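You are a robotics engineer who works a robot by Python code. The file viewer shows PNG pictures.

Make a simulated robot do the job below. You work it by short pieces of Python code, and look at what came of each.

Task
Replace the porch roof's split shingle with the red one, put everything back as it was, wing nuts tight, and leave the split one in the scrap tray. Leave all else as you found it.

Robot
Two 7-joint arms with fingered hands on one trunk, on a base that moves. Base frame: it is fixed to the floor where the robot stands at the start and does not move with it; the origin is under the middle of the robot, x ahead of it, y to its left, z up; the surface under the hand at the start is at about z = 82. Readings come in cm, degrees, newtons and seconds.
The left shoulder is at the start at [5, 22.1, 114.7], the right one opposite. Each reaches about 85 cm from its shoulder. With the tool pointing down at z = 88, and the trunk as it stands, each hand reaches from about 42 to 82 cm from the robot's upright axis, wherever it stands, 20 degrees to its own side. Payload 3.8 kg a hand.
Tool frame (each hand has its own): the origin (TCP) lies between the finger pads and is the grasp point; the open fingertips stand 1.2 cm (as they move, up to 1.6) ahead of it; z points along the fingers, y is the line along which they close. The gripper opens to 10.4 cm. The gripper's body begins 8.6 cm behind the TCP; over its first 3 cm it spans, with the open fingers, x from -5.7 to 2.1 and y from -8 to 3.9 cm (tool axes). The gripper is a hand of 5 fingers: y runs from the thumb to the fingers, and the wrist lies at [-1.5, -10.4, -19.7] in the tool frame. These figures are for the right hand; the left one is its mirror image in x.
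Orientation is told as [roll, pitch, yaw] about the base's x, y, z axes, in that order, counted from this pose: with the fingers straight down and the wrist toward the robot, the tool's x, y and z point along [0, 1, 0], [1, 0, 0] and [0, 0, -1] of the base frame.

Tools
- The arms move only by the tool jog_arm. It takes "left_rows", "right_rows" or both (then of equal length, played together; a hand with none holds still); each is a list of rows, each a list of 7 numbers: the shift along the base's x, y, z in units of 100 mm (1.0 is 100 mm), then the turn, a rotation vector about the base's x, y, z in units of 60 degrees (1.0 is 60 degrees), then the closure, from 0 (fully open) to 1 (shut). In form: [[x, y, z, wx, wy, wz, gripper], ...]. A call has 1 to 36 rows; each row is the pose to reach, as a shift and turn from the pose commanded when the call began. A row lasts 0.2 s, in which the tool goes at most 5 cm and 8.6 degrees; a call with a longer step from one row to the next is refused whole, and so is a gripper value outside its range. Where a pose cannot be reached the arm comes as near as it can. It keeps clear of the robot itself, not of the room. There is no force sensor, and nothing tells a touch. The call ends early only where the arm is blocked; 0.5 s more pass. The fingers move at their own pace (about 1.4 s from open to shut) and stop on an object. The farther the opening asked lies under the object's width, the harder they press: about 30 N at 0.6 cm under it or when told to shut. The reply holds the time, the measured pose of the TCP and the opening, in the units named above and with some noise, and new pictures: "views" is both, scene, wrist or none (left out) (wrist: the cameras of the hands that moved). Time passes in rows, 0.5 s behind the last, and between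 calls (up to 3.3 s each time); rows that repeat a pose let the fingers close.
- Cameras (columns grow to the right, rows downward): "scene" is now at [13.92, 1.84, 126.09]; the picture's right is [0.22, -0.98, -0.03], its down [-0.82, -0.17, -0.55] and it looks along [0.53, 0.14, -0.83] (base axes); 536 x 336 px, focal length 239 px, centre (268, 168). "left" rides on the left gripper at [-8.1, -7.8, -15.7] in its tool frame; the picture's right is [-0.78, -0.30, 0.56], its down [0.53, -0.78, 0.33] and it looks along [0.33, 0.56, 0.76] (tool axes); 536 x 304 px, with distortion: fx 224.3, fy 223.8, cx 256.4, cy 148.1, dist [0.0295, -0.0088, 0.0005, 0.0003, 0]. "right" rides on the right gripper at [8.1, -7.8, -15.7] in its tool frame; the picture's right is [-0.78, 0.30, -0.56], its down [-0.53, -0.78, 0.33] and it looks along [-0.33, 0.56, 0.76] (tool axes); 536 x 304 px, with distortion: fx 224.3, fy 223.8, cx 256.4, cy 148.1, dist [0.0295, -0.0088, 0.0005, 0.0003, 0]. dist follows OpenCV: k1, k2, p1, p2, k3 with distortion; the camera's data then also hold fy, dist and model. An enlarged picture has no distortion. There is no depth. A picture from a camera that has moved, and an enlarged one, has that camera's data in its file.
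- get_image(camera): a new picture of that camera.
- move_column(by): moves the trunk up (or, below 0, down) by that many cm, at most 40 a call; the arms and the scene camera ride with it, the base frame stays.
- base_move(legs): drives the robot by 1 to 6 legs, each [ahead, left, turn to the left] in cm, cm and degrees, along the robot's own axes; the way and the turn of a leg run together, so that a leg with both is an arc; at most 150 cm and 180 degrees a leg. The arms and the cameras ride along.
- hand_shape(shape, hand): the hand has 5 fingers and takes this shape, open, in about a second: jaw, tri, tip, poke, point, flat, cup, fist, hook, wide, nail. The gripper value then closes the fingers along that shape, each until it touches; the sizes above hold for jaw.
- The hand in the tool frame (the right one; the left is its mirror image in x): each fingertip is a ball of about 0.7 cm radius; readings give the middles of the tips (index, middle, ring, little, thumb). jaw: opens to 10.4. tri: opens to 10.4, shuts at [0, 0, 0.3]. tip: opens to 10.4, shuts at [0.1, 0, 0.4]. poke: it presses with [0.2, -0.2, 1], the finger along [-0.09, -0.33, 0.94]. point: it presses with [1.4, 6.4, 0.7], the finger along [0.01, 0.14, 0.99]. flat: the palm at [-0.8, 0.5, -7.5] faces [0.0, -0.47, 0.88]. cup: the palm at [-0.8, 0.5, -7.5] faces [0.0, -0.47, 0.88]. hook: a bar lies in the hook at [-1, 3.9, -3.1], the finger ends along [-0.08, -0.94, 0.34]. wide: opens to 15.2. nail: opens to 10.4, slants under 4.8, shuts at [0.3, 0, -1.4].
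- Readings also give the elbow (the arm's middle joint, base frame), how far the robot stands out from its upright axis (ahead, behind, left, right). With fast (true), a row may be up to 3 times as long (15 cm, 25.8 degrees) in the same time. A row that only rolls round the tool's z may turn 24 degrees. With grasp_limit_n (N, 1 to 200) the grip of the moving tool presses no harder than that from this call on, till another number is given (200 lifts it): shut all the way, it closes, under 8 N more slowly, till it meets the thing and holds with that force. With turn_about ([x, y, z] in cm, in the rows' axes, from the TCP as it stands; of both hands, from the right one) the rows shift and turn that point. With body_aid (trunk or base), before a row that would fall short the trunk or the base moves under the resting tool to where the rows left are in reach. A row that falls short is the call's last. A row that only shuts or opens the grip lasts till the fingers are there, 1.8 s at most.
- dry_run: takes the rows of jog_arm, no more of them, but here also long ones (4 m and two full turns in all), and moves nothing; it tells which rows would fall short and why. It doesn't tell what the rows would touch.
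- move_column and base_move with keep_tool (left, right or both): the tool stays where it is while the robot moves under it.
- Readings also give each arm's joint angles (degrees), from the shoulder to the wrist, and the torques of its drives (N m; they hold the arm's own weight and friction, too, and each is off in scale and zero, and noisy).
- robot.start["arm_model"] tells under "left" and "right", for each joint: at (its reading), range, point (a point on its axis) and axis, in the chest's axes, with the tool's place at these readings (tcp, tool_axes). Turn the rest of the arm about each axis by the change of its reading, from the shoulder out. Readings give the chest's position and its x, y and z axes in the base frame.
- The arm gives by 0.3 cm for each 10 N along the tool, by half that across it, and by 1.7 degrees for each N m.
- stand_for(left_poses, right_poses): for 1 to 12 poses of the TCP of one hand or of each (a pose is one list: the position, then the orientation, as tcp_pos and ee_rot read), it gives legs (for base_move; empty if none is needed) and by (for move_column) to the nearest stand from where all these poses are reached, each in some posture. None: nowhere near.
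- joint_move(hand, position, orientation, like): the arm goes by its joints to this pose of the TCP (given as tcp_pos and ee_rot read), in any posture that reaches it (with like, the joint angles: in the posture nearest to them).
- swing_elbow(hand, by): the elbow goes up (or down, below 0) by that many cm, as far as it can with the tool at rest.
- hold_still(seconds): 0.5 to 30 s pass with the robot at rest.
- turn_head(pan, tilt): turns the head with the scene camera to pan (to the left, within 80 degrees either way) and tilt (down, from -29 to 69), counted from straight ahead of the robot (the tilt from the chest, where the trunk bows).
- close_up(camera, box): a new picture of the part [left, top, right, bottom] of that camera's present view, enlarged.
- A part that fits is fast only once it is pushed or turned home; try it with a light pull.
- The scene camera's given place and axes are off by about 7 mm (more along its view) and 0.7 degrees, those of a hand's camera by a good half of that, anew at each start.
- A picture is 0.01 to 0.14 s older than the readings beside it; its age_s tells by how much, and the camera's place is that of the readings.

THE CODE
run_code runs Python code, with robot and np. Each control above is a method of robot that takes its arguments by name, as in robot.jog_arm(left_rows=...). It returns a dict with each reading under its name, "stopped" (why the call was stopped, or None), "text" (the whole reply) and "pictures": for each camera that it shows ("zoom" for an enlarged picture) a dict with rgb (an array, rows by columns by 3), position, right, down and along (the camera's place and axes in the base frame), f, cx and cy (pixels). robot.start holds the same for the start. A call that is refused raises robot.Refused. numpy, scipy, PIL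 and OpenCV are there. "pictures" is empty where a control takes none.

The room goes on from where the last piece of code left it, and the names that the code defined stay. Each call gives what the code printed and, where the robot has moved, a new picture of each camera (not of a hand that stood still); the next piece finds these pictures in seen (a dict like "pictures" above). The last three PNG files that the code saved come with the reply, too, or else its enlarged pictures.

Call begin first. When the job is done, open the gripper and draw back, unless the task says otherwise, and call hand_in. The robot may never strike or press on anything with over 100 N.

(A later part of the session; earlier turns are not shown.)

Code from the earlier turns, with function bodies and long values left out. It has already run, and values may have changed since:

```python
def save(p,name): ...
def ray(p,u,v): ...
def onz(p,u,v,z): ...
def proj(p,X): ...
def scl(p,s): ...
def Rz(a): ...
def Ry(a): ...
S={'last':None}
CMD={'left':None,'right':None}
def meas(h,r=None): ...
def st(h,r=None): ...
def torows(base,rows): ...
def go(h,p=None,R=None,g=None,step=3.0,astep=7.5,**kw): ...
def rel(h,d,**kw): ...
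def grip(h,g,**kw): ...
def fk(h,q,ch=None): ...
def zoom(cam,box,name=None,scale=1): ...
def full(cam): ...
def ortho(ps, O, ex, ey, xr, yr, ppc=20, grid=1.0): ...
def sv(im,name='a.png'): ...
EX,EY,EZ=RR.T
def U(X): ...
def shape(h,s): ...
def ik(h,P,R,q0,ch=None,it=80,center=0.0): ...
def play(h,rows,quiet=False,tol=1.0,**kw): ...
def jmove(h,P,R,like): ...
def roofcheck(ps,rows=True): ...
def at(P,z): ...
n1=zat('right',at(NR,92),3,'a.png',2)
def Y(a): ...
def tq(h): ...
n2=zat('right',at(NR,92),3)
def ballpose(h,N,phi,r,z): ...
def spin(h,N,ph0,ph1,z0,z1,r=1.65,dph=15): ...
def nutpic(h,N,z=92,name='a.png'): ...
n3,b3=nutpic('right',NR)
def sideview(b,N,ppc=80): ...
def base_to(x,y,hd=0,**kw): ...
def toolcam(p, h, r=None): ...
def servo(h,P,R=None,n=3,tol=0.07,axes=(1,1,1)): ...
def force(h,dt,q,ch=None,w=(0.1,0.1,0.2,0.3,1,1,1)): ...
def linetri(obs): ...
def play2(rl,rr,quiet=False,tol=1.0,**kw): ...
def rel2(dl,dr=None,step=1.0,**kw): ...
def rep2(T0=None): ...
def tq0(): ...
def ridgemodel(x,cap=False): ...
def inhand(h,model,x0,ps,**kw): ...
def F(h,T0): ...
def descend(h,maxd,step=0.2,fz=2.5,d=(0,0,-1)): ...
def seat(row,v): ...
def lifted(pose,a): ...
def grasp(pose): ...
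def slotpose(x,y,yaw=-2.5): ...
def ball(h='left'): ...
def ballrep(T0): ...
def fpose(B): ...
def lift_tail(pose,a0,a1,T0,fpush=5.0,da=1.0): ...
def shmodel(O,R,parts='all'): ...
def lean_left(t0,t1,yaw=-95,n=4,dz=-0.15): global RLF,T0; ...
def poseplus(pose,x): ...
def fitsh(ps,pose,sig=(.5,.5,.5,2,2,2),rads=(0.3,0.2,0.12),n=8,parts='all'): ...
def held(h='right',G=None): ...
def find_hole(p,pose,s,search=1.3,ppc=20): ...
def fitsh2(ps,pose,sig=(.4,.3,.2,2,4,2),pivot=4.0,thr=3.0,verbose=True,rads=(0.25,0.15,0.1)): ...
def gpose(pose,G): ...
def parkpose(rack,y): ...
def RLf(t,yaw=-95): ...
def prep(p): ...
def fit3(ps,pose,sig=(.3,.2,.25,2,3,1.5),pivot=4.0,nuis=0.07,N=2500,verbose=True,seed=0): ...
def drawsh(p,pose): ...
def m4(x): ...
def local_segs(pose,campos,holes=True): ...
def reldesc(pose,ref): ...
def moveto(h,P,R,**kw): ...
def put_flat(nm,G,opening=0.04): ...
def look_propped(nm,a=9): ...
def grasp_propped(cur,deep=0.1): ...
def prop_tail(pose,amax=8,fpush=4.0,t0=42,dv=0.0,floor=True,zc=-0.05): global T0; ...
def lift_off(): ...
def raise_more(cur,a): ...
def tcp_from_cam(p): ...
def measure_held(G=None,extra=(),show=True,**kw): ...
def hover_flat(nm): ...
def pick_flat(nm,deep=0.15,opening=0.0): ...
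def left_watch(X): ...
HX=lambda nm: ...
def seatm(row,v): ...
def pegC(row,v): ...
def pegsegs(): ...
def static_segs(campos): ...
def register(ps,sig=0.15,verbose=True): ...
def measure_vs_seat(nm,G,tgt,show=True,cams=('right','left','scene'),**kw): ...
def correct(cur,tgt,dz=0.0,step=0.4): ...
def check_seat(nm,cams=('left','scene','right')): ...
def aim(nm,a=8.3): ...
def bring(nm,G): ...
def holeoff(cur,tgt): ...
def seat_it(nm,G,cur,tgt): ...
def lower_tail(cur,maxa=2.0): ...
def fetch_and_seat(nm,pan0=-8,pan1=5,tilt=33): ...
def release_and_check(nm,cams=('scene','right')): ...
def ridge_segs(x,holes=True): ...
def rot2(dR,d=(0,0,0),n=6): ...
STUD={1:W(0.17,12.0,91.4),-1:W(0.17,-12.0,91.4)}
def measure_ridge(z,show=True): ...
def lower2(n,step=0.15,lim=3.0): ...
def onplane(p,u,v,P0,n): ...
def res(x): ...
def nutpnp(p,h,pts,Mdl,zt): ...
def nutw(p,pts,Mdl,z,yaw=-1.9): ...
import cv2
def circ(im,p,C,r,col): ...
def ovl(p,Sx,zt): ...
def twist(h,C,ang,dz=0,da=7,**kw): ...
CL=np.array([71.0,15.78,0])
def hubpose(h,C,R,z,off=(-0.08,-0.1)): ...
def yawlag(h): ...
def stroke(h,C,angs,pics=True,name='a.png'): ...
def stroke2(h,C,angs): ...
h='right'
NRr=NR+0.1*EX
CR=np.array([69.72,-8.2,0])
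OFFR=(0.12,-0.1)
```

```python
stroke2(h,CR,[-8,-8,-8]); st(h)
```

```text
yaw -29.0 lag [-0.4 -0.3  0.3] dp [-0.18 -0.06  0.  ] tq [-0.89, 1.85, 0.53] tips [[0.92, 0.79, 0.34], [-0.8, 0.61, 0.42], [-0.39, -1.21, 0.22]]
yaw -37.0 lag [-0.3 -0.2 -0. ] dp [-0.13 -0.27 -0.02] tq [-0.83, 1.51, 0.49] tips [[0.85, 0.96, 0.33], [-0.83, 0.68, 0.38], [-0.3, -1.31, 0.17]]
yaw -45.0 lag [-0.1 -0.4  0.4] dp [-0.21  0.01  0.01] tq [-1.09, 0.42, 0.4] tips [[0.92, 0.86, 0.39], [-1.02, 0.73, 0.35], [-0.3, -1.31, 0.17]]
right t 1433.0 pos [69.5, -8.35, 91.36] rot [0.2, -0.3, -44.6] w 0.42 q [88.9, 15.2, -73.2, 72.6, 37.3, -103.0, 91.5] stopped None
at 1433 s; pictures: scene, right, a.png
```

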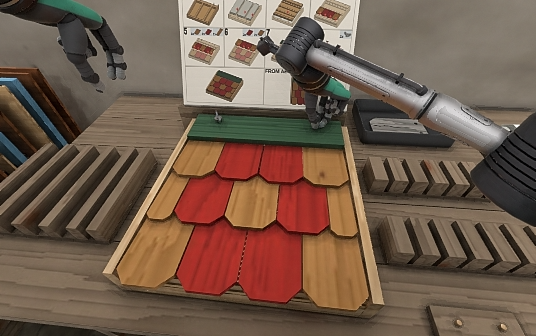

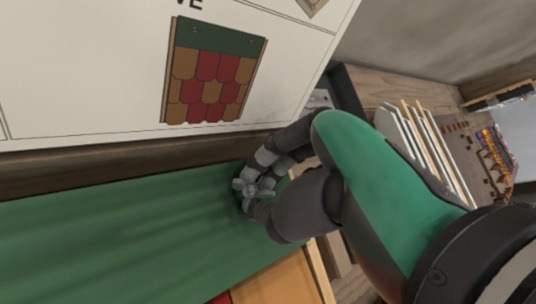

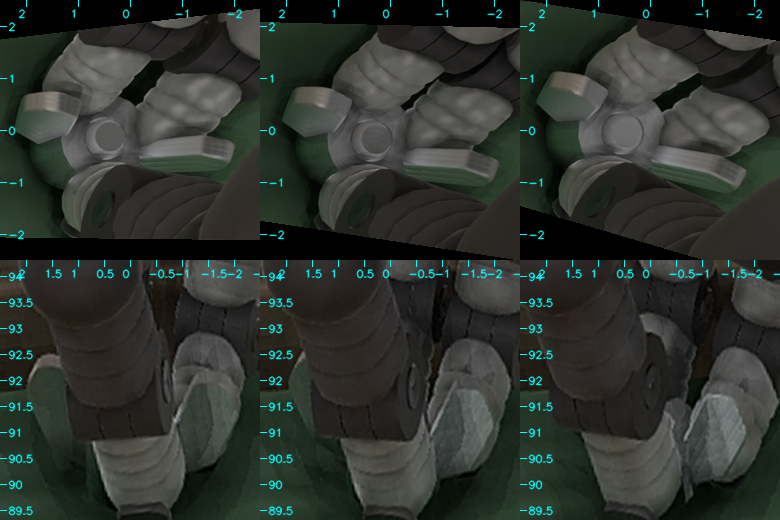

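```python
twist(h,CR,6,da=5,quiet=True)
grip(h,0.7,quiet=True)
rel(h,[0,0,4.5],step=1,quiet=True)
go(h,at(CR,97),Y(-10),quiet=True)
n,s=nutpic(h,STUD[-1],z=91.3,name='b.png'); sv(sideview(s,STUD[-1],110),'c.png')
def poses(C,ys,z=91.35): return [[float(C[0]),float(C[1]),z,0,0,float(y)] for y in ys]
for lab,kw in [('R@R',dict(right_poses=poses(CR,(-35,-55,-70,-80)))),('L@R',dict(left_poses=poses(CR,(-45,-70,-90,-100)))),('L@L',dict(left_poses=poses(CL,(-70,-90,-110,-120)))),('R@L',dict(right_poses=poses(CL,(110,90,70))))]:
    try:
        r=robot.stand_for(**kw); print(lab,r['text'] if isinstance(r,dict) else r)
    except Exception as e: print(lab,e)
```

```text
R@R legs: [[7.5, 7.5, 0.0]]
by: 0.0
L@R legs: [[7.5, -7.5, 0.0], [0.0, 0.0, -15.0]]
by: 0.0
L@L legs: [[7.5, 0.0, 0.0], [0.0, 0.0, -30.0]]
by: 0.0
R@L legs: [[7.5, 7.5, 0.0], [0.0, 0.0, 30.0]]
by: 0.0
at 1438 s; pictures: scene, right, b.png, c.png
```

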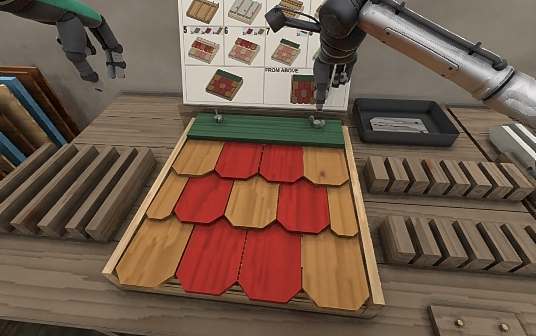

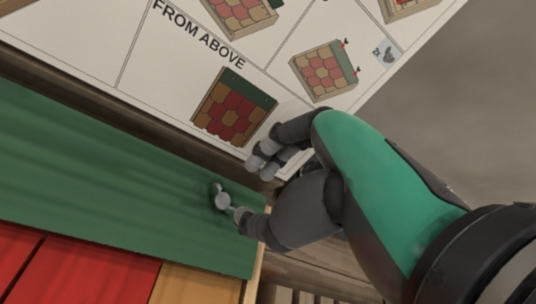

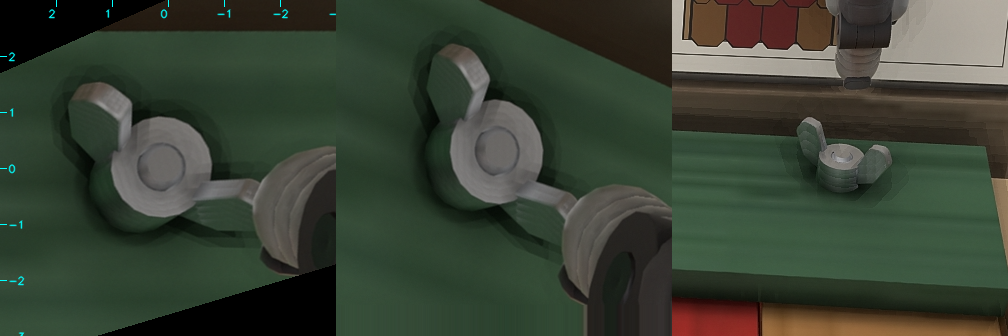

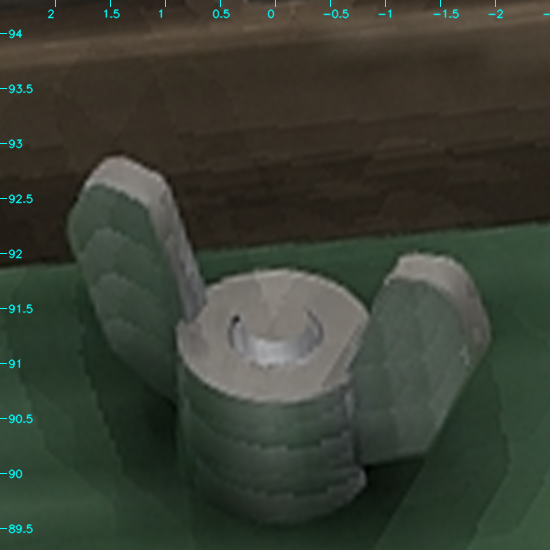

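```python
go(h,np.array([58,-20,106.]),Y(5))
r=robot.turn_head(pan=0,tilt=69); S['last']=r
p=full('scene'); save(scl(p,2),'a.png'); pdown=p
print(p['position'],p['along']); print(r['text'])
```

```text
right t 1440.1 pos [57.86, -19.95, 105.93] rot [0.1, -0.5, 4.8] w 3.26 q [91.3, 56.7, -54.0, 113.8, 68.4, -92.5, 44.6] stopped None
[ 17.21   0.4  120.52] [ 0.19 -0.01 -0.98]
time: 1441.5
left_tcp_pos: [59.91, 30.3, 106.07]
left_ee_rot: [0.1, -0.2, -3.5]
left_grip_width: 3.15
left_shape: tri
left_fingertips: [[-0.84, 2.31, 0.35], [0.91, 2.3, 0.35], [2.48, -0.69, -5.51], [3.63, -0.97, -6.19], [0.02, -2.4, 0.26]]
left_joint angles: [78.7, 62.3, -38.2, 106.0, 68.1, -91.8, 28.7]
left_joint torques: [12.7, 3.93, 6.89, 0.62, -0.34, 0.68, 0.04]
left_elbow: [26.26, 47.46, 107.53]
right_tcp_pos: [57.9, -19.96, 105.97]
right_ee_rot: [0.1, -0.3, 4.8]
right_grip_width: 3.26
right_shape: tri
right_fingertips: [[0.74, 2.17, 0.41], [-0.86, 2.31, 0.45], [-2.53, -0.69, -5.63], [-3.57, -0.92, -6.13], [0.0, -2.36, 0.23]]
right_joint angles: [91.4, 56.6, -54.0, 113.6, 68.5, -92.7, 44.6]
right_joint torques: [15.5, 1.06, 5.19, -0.89, -0.55, 0.52, 0.04]
right_elbow: [28.84, -45.17, 109.96]
trunk travel left (down, up): [-19.3, 26.3]
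robot x, y, heading: [5.19, 0.52, 0.3]
stands out: [60.9, 35.4, 54.8, 52.9]
chest position: [7.39, 0.13, 111.84]
chest axes: [[0.9834, 0.0002, -0.1817], [-0.0002, 1.0, 0.0], [0.1817, 0.0001, 0.9834]]
head pan, tilt: [0.0, 68.7]
at 1442 s; pictures: scene, right, a.png
```

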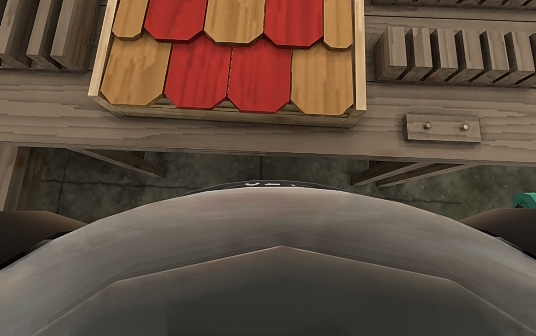

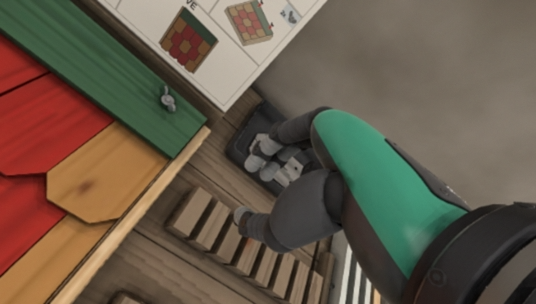

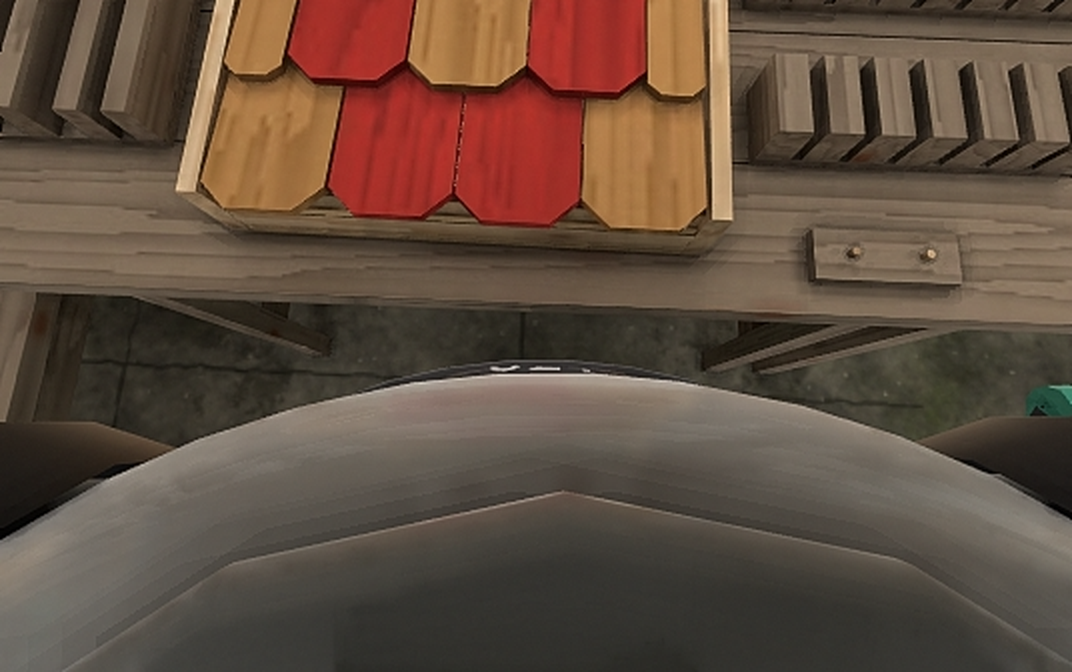

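```python
print('feet',onz(pdown,325/2,350/2,0),onz(pdown,705/2,365/2,0),onz(pdown,755/2,372/2,0),'edge',onz(pdown,536/2,304/2,82), 'legs top',onz(pdown,140/2,298/2,70),onz(pdown,60/2,420/2,0))
r=robot.turn_head(pan=0,tilt=35); S['last']=r
def tryst(hh,C,ys,dx,dy,dth,lean=0):
    bx,by,bh=S['last']['robot x, y, heading']; B0=np.array([bx,by,0]); B1=B0+[dx,dy,0]
    def tf(P,R): return B0+Rz(-dth)@(P-B1), Rz(-dth)@R
    rows=[]
    for y,z in [(ys[0]*0.5,98),(ys[0],96)]+[(y,91.35) for y in ys]:
        P,R=tf(at(C,z),Ry(-lean)@Y(y)); rows.append((P,R,0.7))
    t=robot.dry_run(**{hh+'_rows':torows(CMD[hh],rows)})['text'].split('\n')[0]
    print(hh,np.round(C[:2]),(dx,dy,dth,lean),t[:150])
for stn in [(0,0,0),(0,10,0),(2,15,0),(2,20,0),(0,0,-15),(2,10,-10)]:
    tryst('right',CR,(-35,-45,-55,-65,-75,-85),*stn)
for stn in [(2,15,0),(2,24,0),(2,15,15),(2,24,10),(2,10,25)]:
    tryst('right',CL,(110,100,90,80,70),*stn)
    tryst('right',CL,(100,90,80,70),*stn)
for stn in [(2,0,0),(2,0,-15),(2,10,-15),(2,10,-25),(2,-8,0)]:
    tryst('left',CL,(-70,-90,-100,-110,-120,-130),*stn)
```

```text
feet [37.1  53.54  0.  ] [ 32.76 -43.2    0.  ] [ 30.9  -55.78   0.  ] edge [27.36  0.17 82.  ] legs top [31.39 43.24 70.  ] [ 19.88 117.61  -0.  ]
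right [70. -8.] (0, 0, 0, 0) every row is in reach
right [70. -8.] (0, 10, 0, 0) every row is in reach
right [70. -8.] (2, 15, 0, 0) every row is in reach
right [70. -8.] (2, 20, 0, 0) every row is in reach
right [70. -8.] (0, 0, -15, 0) right hand would fall short: row 6, 7, 8 (row 6: joint 2 at its end (1 is at the shoulder); short by 0.2 cm and 5.0 degrees; no clear posture reaches 
right [70. -8.] (2, 10, -10, 0) every row is in reach
right [71. 16.] (2, 15, 0, 0) right hand would fall short: row 2, 3, 4 (row 2: the arm is stretched; short by 0.4 cm and 9.0 degrees; another posture of the arm reaches the last po
right [71. 16.] (2, 15, 0, 0) every row is in reach
right [71. 16.] (2, 24, 0, 0) right hand would fall short: row 2, 3 (row 2: the arm is stretched; short by 0.2 cm and 3.0 degrees; another posture of the arm reaches the last pose;
right [71. 16.] (2, 24, 0, 0) every row is in reach
right [71. 16.] (2, 15, 15, 0) every row is in reach
right [71. 16.] (2, 15, 15, 0) every row is in reach
right [71. 16.] (2, 24, 10, 0) every row is in reach
right [71. 16.] (2, 24, 10, 0) every row is in reach
right [71. 16.] (2, 10, 25, 0) every row is in reach
right [71. 16.] (2, 10, 25, 0) every row is in reach
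left [71. 16.] (2, 0, 0, 0) left hand would fall short: row 7, 8 (row 7: the arm is stretched; short by 0.2 cm and 11.0 degrees; the last pose is in reach with the trunk moved by
left [71. 16.] (2, 0, -15, 0) every row is in reach
left [71. 16.] (2, 10, -15, 0) every row is in reach
left [71. 16.] (2, 10, -25, 0) every row is in reach
left [71. 16.] (2, -8, 0, 0) left hand would fall short: row 6, 7, 8 (row 6: the arm is stretched; short by 0.2 cm and 7.0 degrees; no clear posture reaches the last pose from her
at 1443 s; pictures: scene
```

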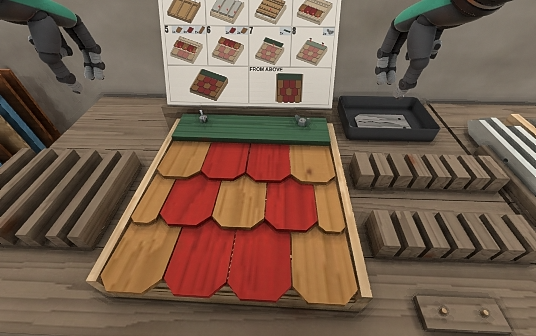

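```python
r=robot.turn_head(pan=0,tilt=22); S['last']=r
go(h,np.array([62,-12,103.]),Y(-20))
ps=full('scene'); pr=full('right')
a=zoom('scene',[150,20,380,164],'a.png',2); b=zoom('right',[130,0,430,170],'b.png',2)
```

```text
right t 1445.3 pos [62.01, -11.85, 103.1] rot [0.1, -0.2, -20.1] w 3.26 q [95.5, 34.8, -65.1, 102.2, 51.8, -105.8, 73.6] stopped None
at 1445 s; pictures: scene, right, a.png, b.png
```

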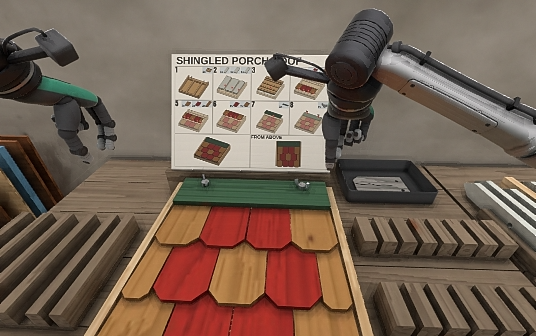

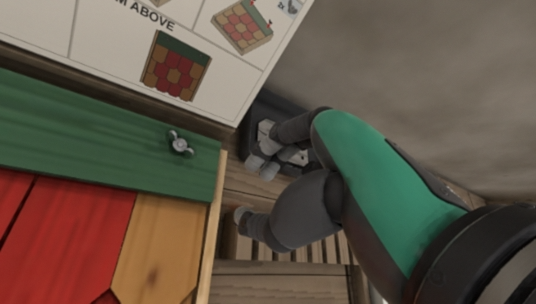

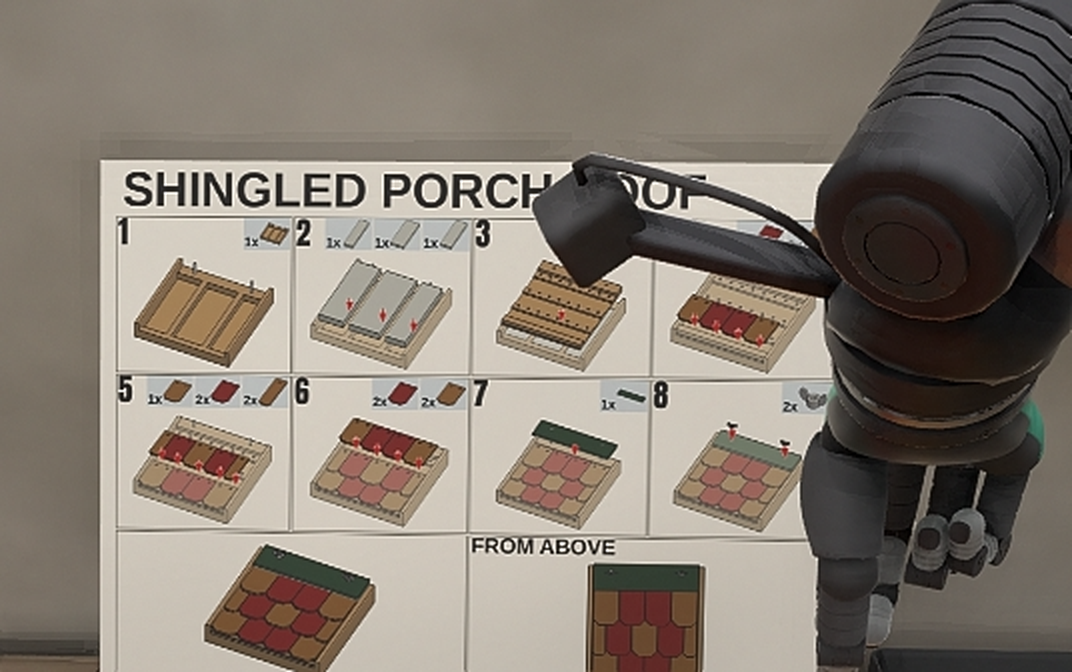

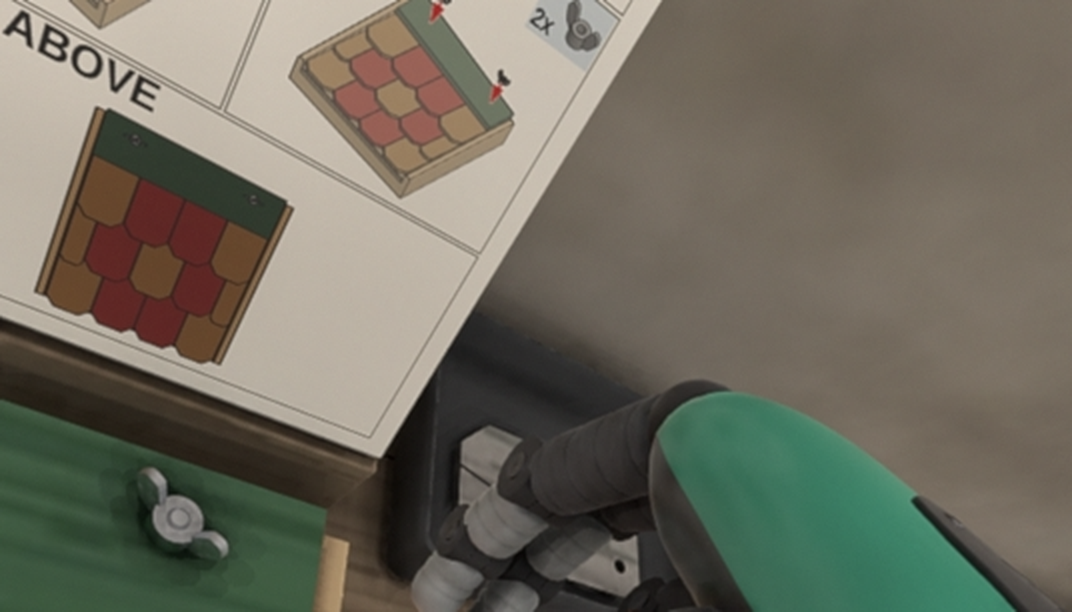

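```python
def tri2(p1,uv1,p2,uv2):
    o1,d1=ray(p1,*uv1); o2,d2=ray(p2,*uv2); t=np.linalg.lstsq(np.c_[d1,-d2],o2-o1,rcond=None)[0]
    A=o1+t[0]*d1;B=o2+t[1]*d2; return (A+B)/2,np.linalg.norm(A-B)
for u1,u2 in [((648,535),(223,109)),((785,443),(503,78)),((812,398),(582,29)),((704,565),(293,208))]:
    X,e=tri2(a,u1,b,u2); print(U(X).round(2),round(e,2),'model u',round(5.3+(X[2]-91.6)*0.577,2))
for y in (-45,-60,-70,-80,-85):
    c=at(CR,91.35)+Y(y)@np.array([8.1,-7.8,-15.7]); uu=U(c); print(y,uu.round(1),'perp clearance',round((5.3+(c[2]-91.6)*0.577-uu[0])*0.866,1))
```

```text
[10.55 -8.7  99.72] 0.09 model u 9.98
[ 13.16 -16.18 104.34] 0.13 model u 12.65
[ 14.   -17.51 106.69] 0.19 model u 14.01
[  9.41 -11.86  98.49] 0.08 model u 9.27
-45 [ -0.2  -0.8 107. ] perp clearance 12.5
-60 [  2.7  -1.  107. ] perp clearance 9.9
-70 [  4.6  -1.6 107. ] perp clearance 8.3
-80 [  6.3  -2.5 107. ] perp clearance 6.8
-85 [  7.2  -3.1 107. ] perp clearance 6.1
at 1445 s; pictures: none, as the robot has not moved
```

```python
r=robot.turn_head(pan=0,tilt=35); S['last']=r
CR=np.array([69.65,-8.22,0])
go(h,hubpose(h,CR,Y(-38),96,OFFR),Y(-38),0.7,quiet=True)
go(h,hubpose(h,CR,Y(-38),91.33,OFFR),step=0.8)
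grip(h,1.0,grasp_limit_n=35)
stroke2(h,CR,[0,-8,-7,-7]); st(h)
```

```text
right t 1449.3 pos [69.57, -8.3, 91.25] rot [-0.1, 0.1, -37.9] w 3.26 q [89.3, 18.0, -74.3, 75.9, 39.1, -99.3, 87.1] stopped None
right t 1450.9 pos [69.52, -8.48, 91.31] rot [-0.1, -0.1, -37.9] w 1.02 q [89.3, 18.0, -74.3, 76.0, 39.1, -99.3, 87.1] stopped None
yaw -38.0 lag [-0.1 -0.   0.1] dp [-0.13 -0.1  -0.02] tq [-0.69, 0.44, 0.2] tips [[0.9, 1.07, 0.38], [-0.95, 0.73, 0.35], [-0.08, -1.5, 0.19]]
yaw -46.0 lag [-0.4  0.1 -0. ] dp [-0.22 -0.26  0.09] tq [-0.72, 1.96, 0.49] tips [[1.03, 0.97, 0.34], [-0.61, 0.66, 0.29], [-0.3, -1.3, 0.17]]
yaw -53.0 lag [-0.4 -0.2  0.3] dp [-0.15 -0.05 -0.04] tq [-0.46, -0.06, 0.15] tips [[1.15, 0.66, 0.32], [-0.93, 0.64, 0.37], [-0.49, -1.21, 0.12]]
yaw -60.0 lag [0.  0.1 0.3] dp [-0.06 -0.14 -0.1 ] tq [-0.18, -0.64, 0.19] tips [[0.72, 0.79, 0.3], [-1.1, 0.8, 0.34], [-0.53, -1.26, 0.24]]
right t 1453.8 pos [69.54, -8.51, 91.23] rot [-0.1, 0.1, -59.7] w 0.57 q [91.1, 9.1, -74.1, 62.6, 38.5, -109.1, 101.9] stopped None
at 1454 s; pictures: scene, right, a.png
```

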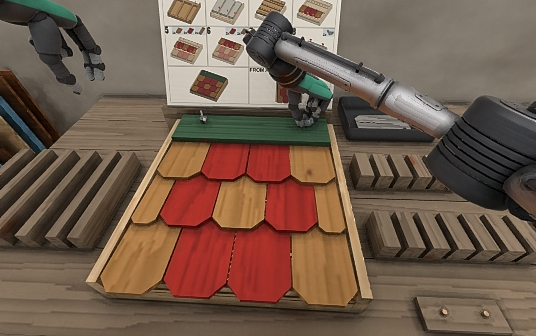

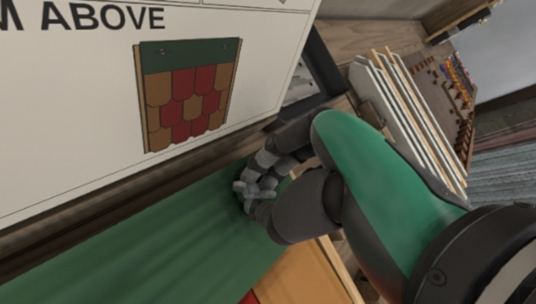

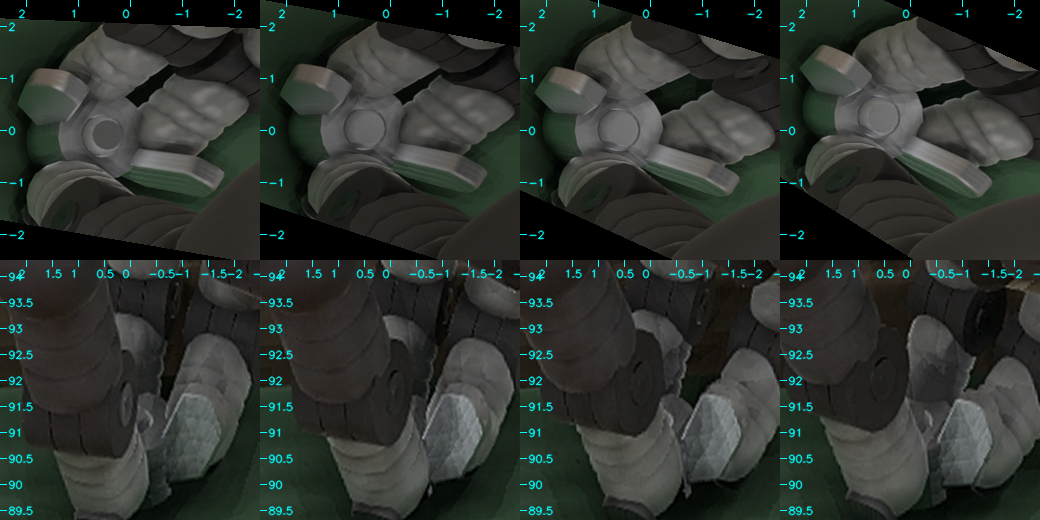

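```python
stroke2(h,CR,[-6,-6,-6]); st(h)
```

```text
yaw -66.0 lag [-0.1 -0.2  0.7] dp [-0.07 -0.16 -0.1 ] tq [-0.31, -0.56, 0.27] tips [[0.72, 0.79, 0.3], [-1.0, 0.71, 0.33], [-0.47, -1.3, 0.14]]
yaw -72.0 lag [-0.4 -0.1  0.5] dp [ 0.07 -0.07  0.02] tq [-0.29, -0.79, 0.24] tips [[0.97, 0.78, 0.42], [-0.94, 0.82, 0.33], [-0.47, -1.3, 0.14]]
yaw -78.0 lag [-0.1  0.1  0.4] dp [ 0.09 -0.08  0.02] tq [-0.24, -0.58, 0.3] tips [[0.77, 0.72, 0.37], [-0.86, 0.81, 0.32], [-0.65, -1.29, 0.1]]
right t 1456.1 pos [69.64, -8.42, 91.35] rot [-0.1, -0.1, -77.6] w 0.54 q [92.3, 0.2, -71.9, 46.8, 37.3, -114.6, 111.9] stopped None
at 1456 s; pictures: scene, right, a.png
```

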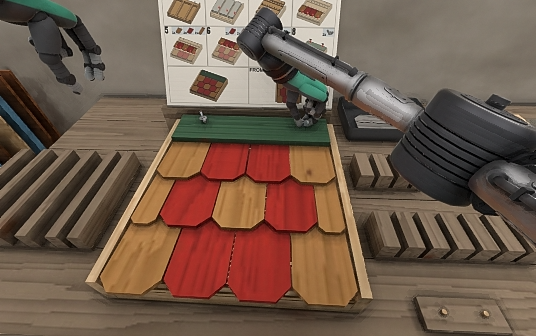

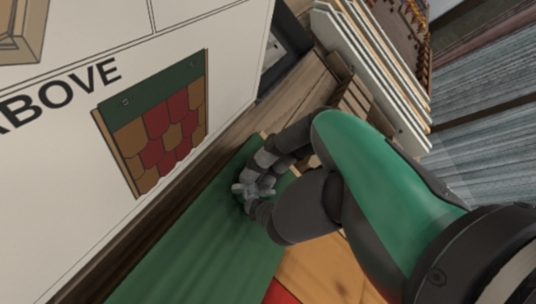

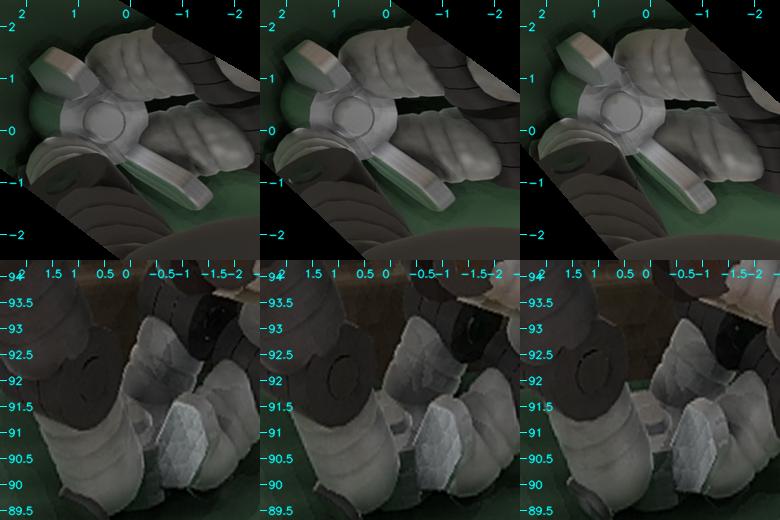

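```python
def avg(h,n=6):
    L=[];T=[];P=[]
    for i in range(n):
        r=robot.hold_still(seconds=0.5); S['last']=r; L.append(yawlag(h)); T.append(r[h+'_joint torques']); P.append(meas(h)[0])
    return np.mean(L,0),np.mean(T,0),np.mean(P,0),np.std(L,0)
def wrench(h,dt):
    p,Rr,pts,axs=fk(h,S['last'][h+'_joint angles']); J=np.c_[np.cross(axs,p-pts)/100,axs]; w=np.array((0.1,0.1,0.2,0.3,1,1,1))
    return -np.linalg.lstsq(J*w[:,None],np.array(dt)*w,rcond=None)[0]
A=avg(h); grip(h,0.7,quiet=True); B=avg(h)
print(A,B,sep='\n'); print('lag',A[0]-B[0],'Nm',(A[0]-B[0])/1.7,'wrench',wrench(h,A[1]-B[1]))
rel(h,[0,0,4.0],step=1,quiet=True)
go(h,at(CR,97),Y(-10),quiet=True)
n,s=nutpic(h,STUD[-1],z=91.3,name='b.png'); sv(sideview(s,STUD[-1],110),'c.png')
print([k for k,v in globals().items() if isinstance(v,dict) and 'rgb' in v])
import os,time; print(sorted([(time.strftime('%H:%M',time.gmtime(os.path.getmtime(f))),f) for f in os.listdir('.') if f.endswith('.png')]))
```

```text
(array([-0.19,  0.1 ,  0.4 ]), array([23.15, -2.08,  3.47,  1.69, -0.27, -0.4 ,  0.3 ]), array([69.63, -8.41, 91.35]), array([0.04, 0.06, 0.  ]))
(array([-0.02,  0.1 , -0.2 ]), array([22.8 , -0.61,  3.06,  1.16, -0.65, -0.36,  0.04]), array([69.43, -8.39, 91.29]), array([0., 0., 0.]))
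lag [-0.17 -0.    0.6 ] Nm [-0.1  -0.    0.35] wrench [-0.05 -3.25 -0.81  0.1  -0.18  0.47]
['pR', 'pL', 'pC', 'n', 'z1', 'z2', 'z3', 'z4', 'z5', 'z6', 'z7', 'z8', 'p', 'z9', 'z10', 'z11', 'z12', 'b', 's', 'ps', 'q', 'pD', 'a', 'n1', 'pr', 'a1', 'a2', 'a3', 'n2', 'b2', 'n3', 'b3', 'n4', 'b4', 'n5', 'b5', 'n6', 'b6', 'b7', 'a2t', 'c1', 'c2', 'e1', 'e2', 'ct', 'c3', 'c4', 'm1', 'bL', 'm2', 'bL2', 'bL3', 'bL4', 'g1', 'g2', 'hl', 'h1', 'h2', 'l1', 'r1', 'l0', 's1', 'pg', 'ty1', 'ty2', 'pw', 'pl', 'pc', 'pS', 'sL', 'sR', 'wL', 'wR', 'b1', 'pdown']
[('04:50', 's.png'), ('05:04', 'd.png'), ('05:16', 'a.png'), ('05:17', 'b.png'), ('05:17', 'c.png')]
at 1468 s; pictures: scene, right, b.png, c.png
```

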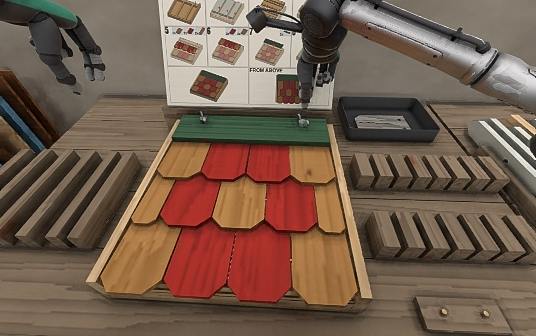

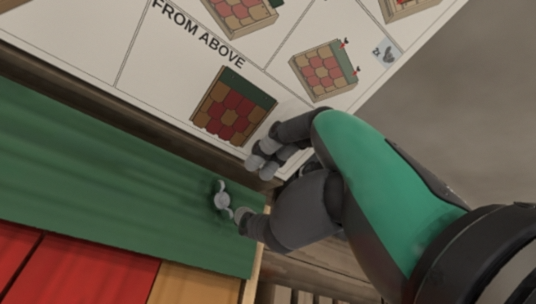

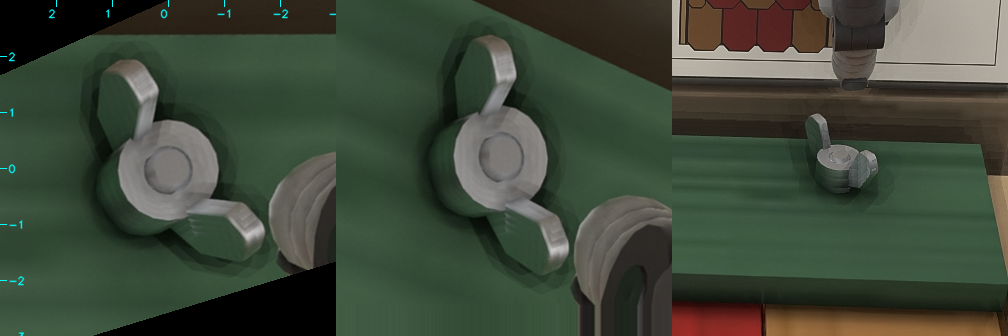

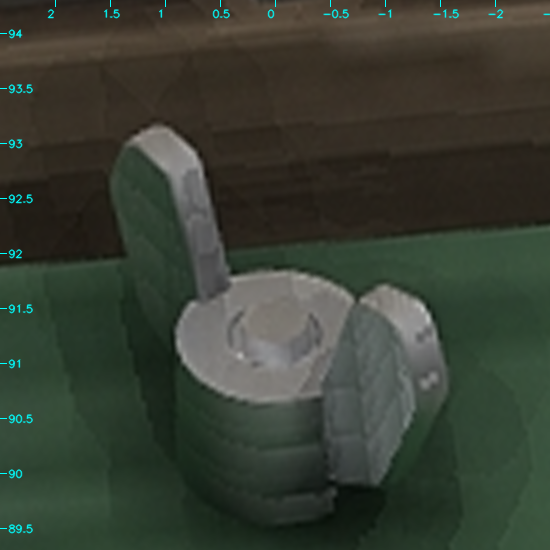

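```python
names=['z1','z2','z3','z4','z5','z6','z7','z8','z9','z10','z11','z12','n1','n2','n3','n4','n5','n6','a1','a2']
ims=[]
for k in names:
    im=cv2.resize(globals()[k]['rgb'],(268,168)).copy(); cv2.putText(im,k,(4,20),0,0.7,(0,255,255),2); ims.append(im)
sv(np.vstack([np.hstack(ims[i:i+4]) for i in range(0,20,4)]),'a.png')
```

```text
at 1468 s; pictures: a.png
```

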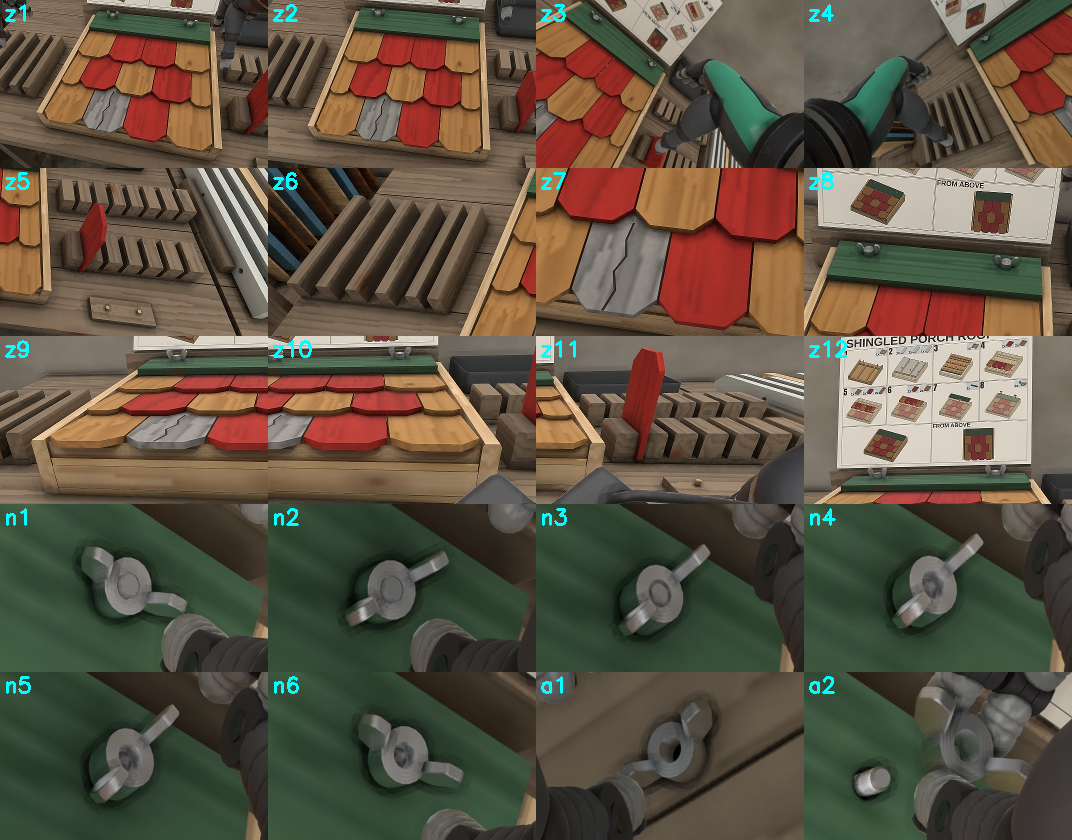

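```python
ims=[]
for q in (n1,n2,n):
    o=ortho(q,at(STUD[-1],91.3),EX,EY,(-1.3,1.3),(-1.3,1.3),ppc=135,grid=0.5); ims.append(o)
    print(U(q['position'])-U(at(STUD[-1],91.3)))
g=np.hstack(ims).astype(float); g=np.clip((g-40)*2,0,255).astype(np.uint8)
sv(g,'a.png')
```

```text
[-7.71  8.16 21.5 ]
[-7.84  8.29 20.62]
[-6.7   9.15 21.44]
at 1468 s; pictures: a.png
```

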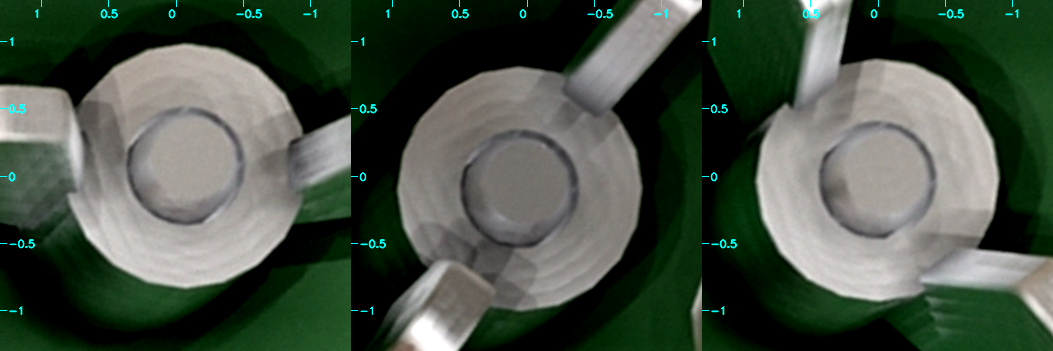

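```python
from scipy.ndimage import map_coordinates
def gray_at(p,X):
    uv=proj(p,X); g=p['rgb'].astype(float).mean(2); return map_coordinates(g,[uv[:,1],uv[:,0]],order=1)
def hubfit(p,C0,z):
    # centre of the bore ring (dark ring radius ~0.42)
    t=np.linspace(0,2*np.pi,72,endpoint=False); E=np.c_[np.cos(t),np.sin(t),0*t]; best=None
    for dx in np.arange(-0.3,0.3,0.01):
        for dy in np.arange(-0.3,0.3,0.01):
            C=at(C0,z)+[dx,dy,0]; sc=np.clip(gray_at(p,C+0.46*E)-gray_at(p,C+0.41*E),-5,20).mean()
            if best is None or sc>best[0]: best=(sc,C)
    return best[1]
import matplotlib; matplotlib.use('Agg')
```

```text
Traceback (most recent call last):
  File "code202", line 12, in <module>
    import matplotlib; matplotlib.use('Agg')
    ^^^^^^^^^^^^^^^^^
ModuleNotFoundError: No module named 'matplotlib'
at 1468 s; pictures: none, as the robot has not moved
```

```python
def prof(q,C0,z=91.3):
    C=hubfit(q,C0,z); d=at(C,0)-at(q['position'],0); tn=np.linalg.norm(d)/(q['position'][2]-z); d/=np.linalg.norm(d); e=np.cross(EZ,d)
    rs=np.arange(0.2,0.55,0.01); an=np.radians(np.arange(-25,26,5))
    pr_=np.array([gray_at(q,C+r*(np.cos(an)[:,None]*d+np.sin(an)[:,None]*e)).mean() for r in rs])
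    o=ortho(q,C,d,e,(-0.6,0.6),(-0.6,0.6),ppc=220,grid=0.5).astype(float); m=np.median(o); o=np.clip((o-m)*3+170,0,255).astype(np.uint8)
    print(round(tn,3),(pr_/pr_[-3:].mean()*100).round(0).astype(int).tolist()); return o
sv(np.hstack([prof(q,STUD[-1]) for q in (n3,n2,n1,n)]),'a.png')
```

```text
0.788 [91, 91, 91, 92, 92, 92, 90, 84, 76, 67, 62, 60, 60, 61, 62, 62, 63, 65, 66, 67, 68, 71, 78, 87, 96, 102, 104, 104, 103, 102, 102, 101, 101, 100, 99]
0.548 [94, 94, 94, 94, 94, 94, 94, 94, 94, 94, 94, 94, 95, 95, 95, 95, 94, 91, 86, 79, 73, 70, 70, 74, 83, 93, 100, 104, 104, 103, 102, 101, 101, 100, 99]
0.528 [100, 100, 100, 100, 100, 100, 100, 100, 100, 100, 100, 100, 100, 100, 101, 101, 99, 93, 84, 75, 70, 70, 77, 86, 95, 99, 101, 101, 101, 100, 100, 100, 100, 100, 100]
0.529 [96, 96, 96, 96, 96, 96, 96, 96, 96, 96, 96, 96, 96, 96, 95, 92, 87, 80, 73, 68, 70, 76, 85, 94, 99, 101, 101, 100, 100, 100, 100, 100, 100, 100, 100]
at 1468 s; pictures: a.png
```

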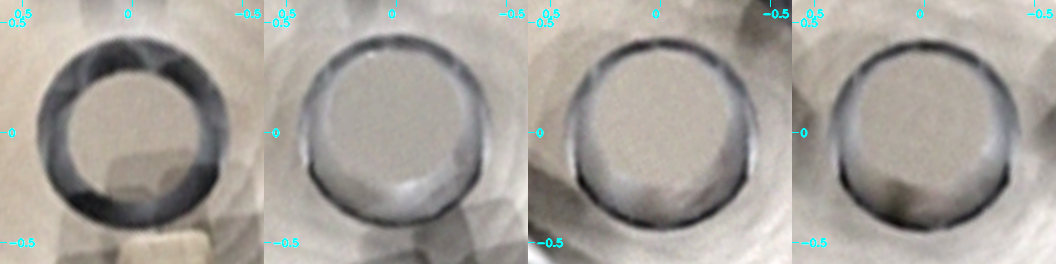

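```python
CR=np.array([69.72,-8.24,0])
go(h,hubpose(h,CR,Y(96),96,OFFR),Y(96),0.7)
go(h,hubpose(h,CR,Y(96),92.8,OFFR),step=0.8)
n,s=nutpic(h,STUD[-1],z=91.3,name='b.png')
```

```text
right t 1471.3 pos [69.87, -8.1, 96.1] rot [-0.1, -0.2, 96.4] w 3.35 q [97.2, 11.3, -61.7, 31.2, 100.8, -92.6, -75.3] stopped None
right t 1472.5 pos [69.83, -8.14, 92.85] rot [0.1, -0.1, 96.1] w 3.35 q [93.6, 12.3, -61.6, 33.3, 99.8, -90.2, -76.0] stopped None
at 1473 s; pictures: scene, right, b.png
```

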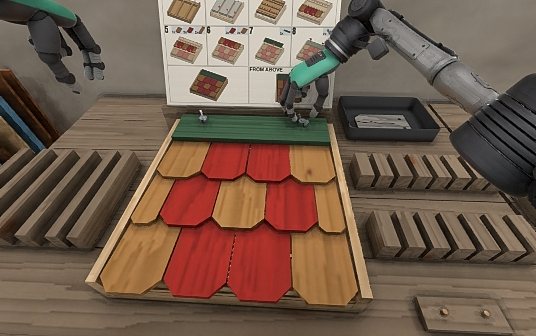

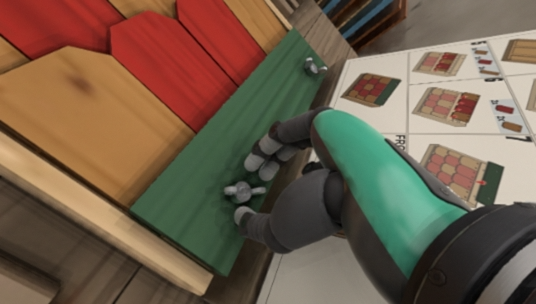

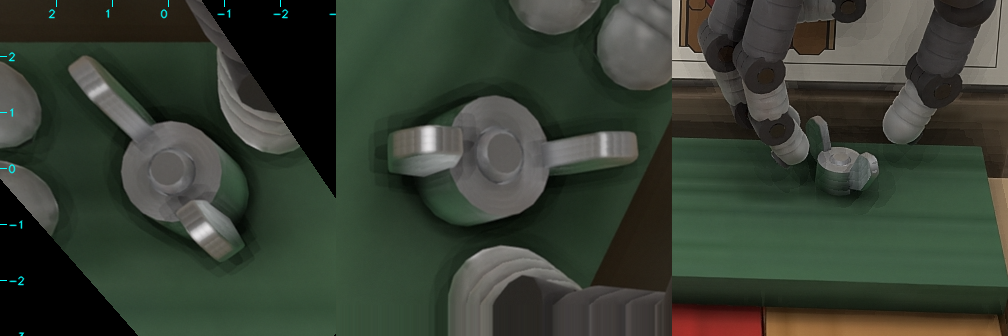

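```python
go(h,hubpose(h,CR,Y(96),91.33,OFFR),step=0.5)
print(yawlag(h))
grip(h,1.0,grasp_limit_n=35)
stroke2(h,CR,[0,-8,-8,-8])
```

```text
right t 1473.5 pos [69.72, -8.11, 91.37] rot [0.1, -0.1, 96.1] w 3.35 q [92.9, 12.8, -64.4, 33.6, 102.1, -88.3, -76.8] stopped None
[0.09 0.11 0.1 ]
right t 1475.1 pos [69.75, -8.16, 91.35] rot [0.0, 0.0, 96.2] w 1.19 q [92.8, 12.8, -64.4, 33.7, 102.0, -88.4, -76.8] stopped None
yaw 96.0 lag [-0.   0.   0.2] dp [-0.08 -0.03  0.02] tq [0.42, 0.66, -0.03] tips [[0.92, 1.01, 0.39], [-0.77, 1.23, 0.34], [-0.12, -1.29, 0.15]]
yaw 88.0 lag [-0.2  0.3  0.5] dp [-0.45 -0.02 -0.01] tq [-0.01, 2.74, -0.12] tips [[0.72, 0.99, 0.33], [-0.77, 1.23, 0.34], [-0.37, -1.27, 0.18]]
yaw 80.0 lag [-0.1  0.3  0.7] dp [-0.45  0.    0.01] tq [-0.35, 2.96, -0.14] tips [[0.8, 0.83, 0.34], [-0.98, 1.25, 0.29], [-0.4, -1.27, 0.18]]
yaw 72.0 lag [0.3 0.  0.7] dp [-0.51  0.01  0.01] tq [-0.41, 2.75, -0.02] tips [[0.88, 0.59, 0.19], [-1.12, 1.25, 0.24], [-0.4, -1.24, 0.17]]
at 1478 s; pictures: scene, right, a.png
```

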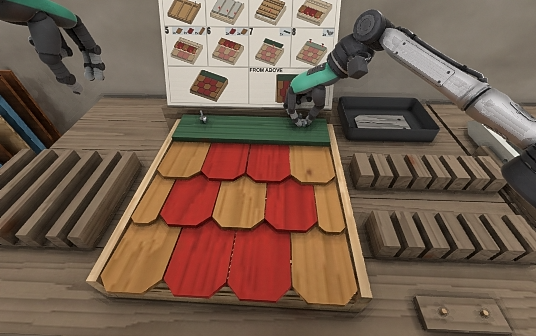

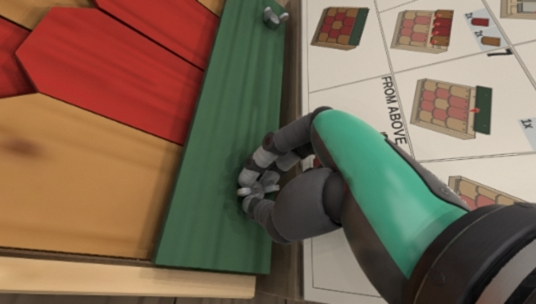

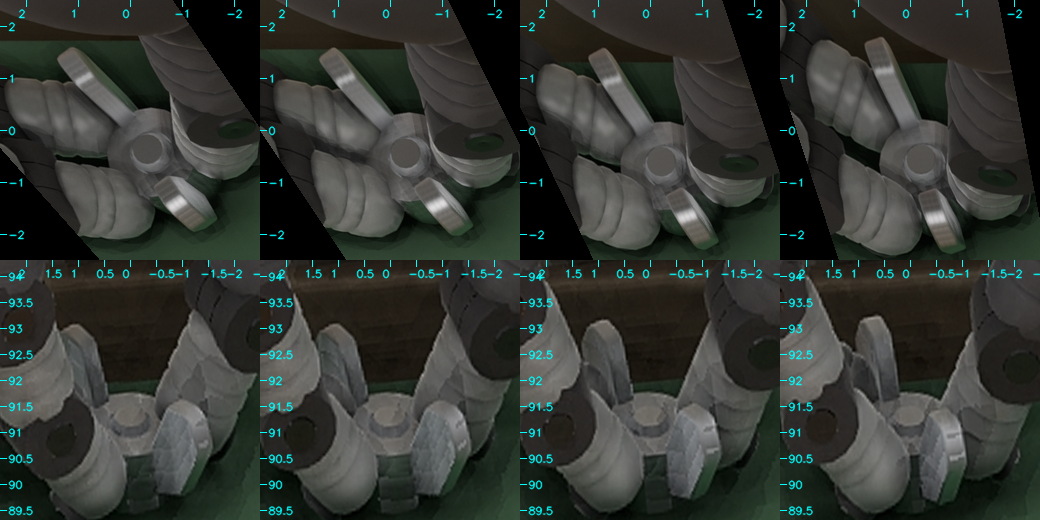

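```python
rel(h,[-0.15,0,0],quiet=True); CR=CR+[-0.15,0,0]
stroke2(h,CR,[-10,-10,-10,-10])
```

```text
yaw 62.0 lag [-0.   0.1  1. ] dp [-0.38  0.12  0.06] tq [-0.92, 2.62, 0.08] tips [[0.85, 0.61, 0.23], [-1.17, 1.28, 0.29], [-0.4, -1.24, 0.17]]
yaw 52.0 lag [0.  0.2 0.8] dp [-0.4   0.2   0.06] tq [-1.12, 1.81, 0.21] tips [[0.78, 0.62, 0.09], [-1.15, 1.27, 0.31], [-0.4, -1.24, 0.17]]
yaw 42.0 lag [0.3 0.3 1. ] dp [-0.37  0.14 -0.08] tq [-1.03, 1.46, 0.17] tips [[0.91, 0.67, 0.29], [-0.74, 1.25, 0.37], [-0.29, -1.19, 0.25]]
yaw 32.0 lag [0.3 0.1 1.3] dp [-0.39  0.44  0.06] tq [-1.84, 0.82, 0.22] tips [[0.79, 0.56, 0.27], [-0.93, 1.37, 0.27], [0.05, -1.06, 0.18]]
at 1482 s; pictures: scene, right, a.png
```

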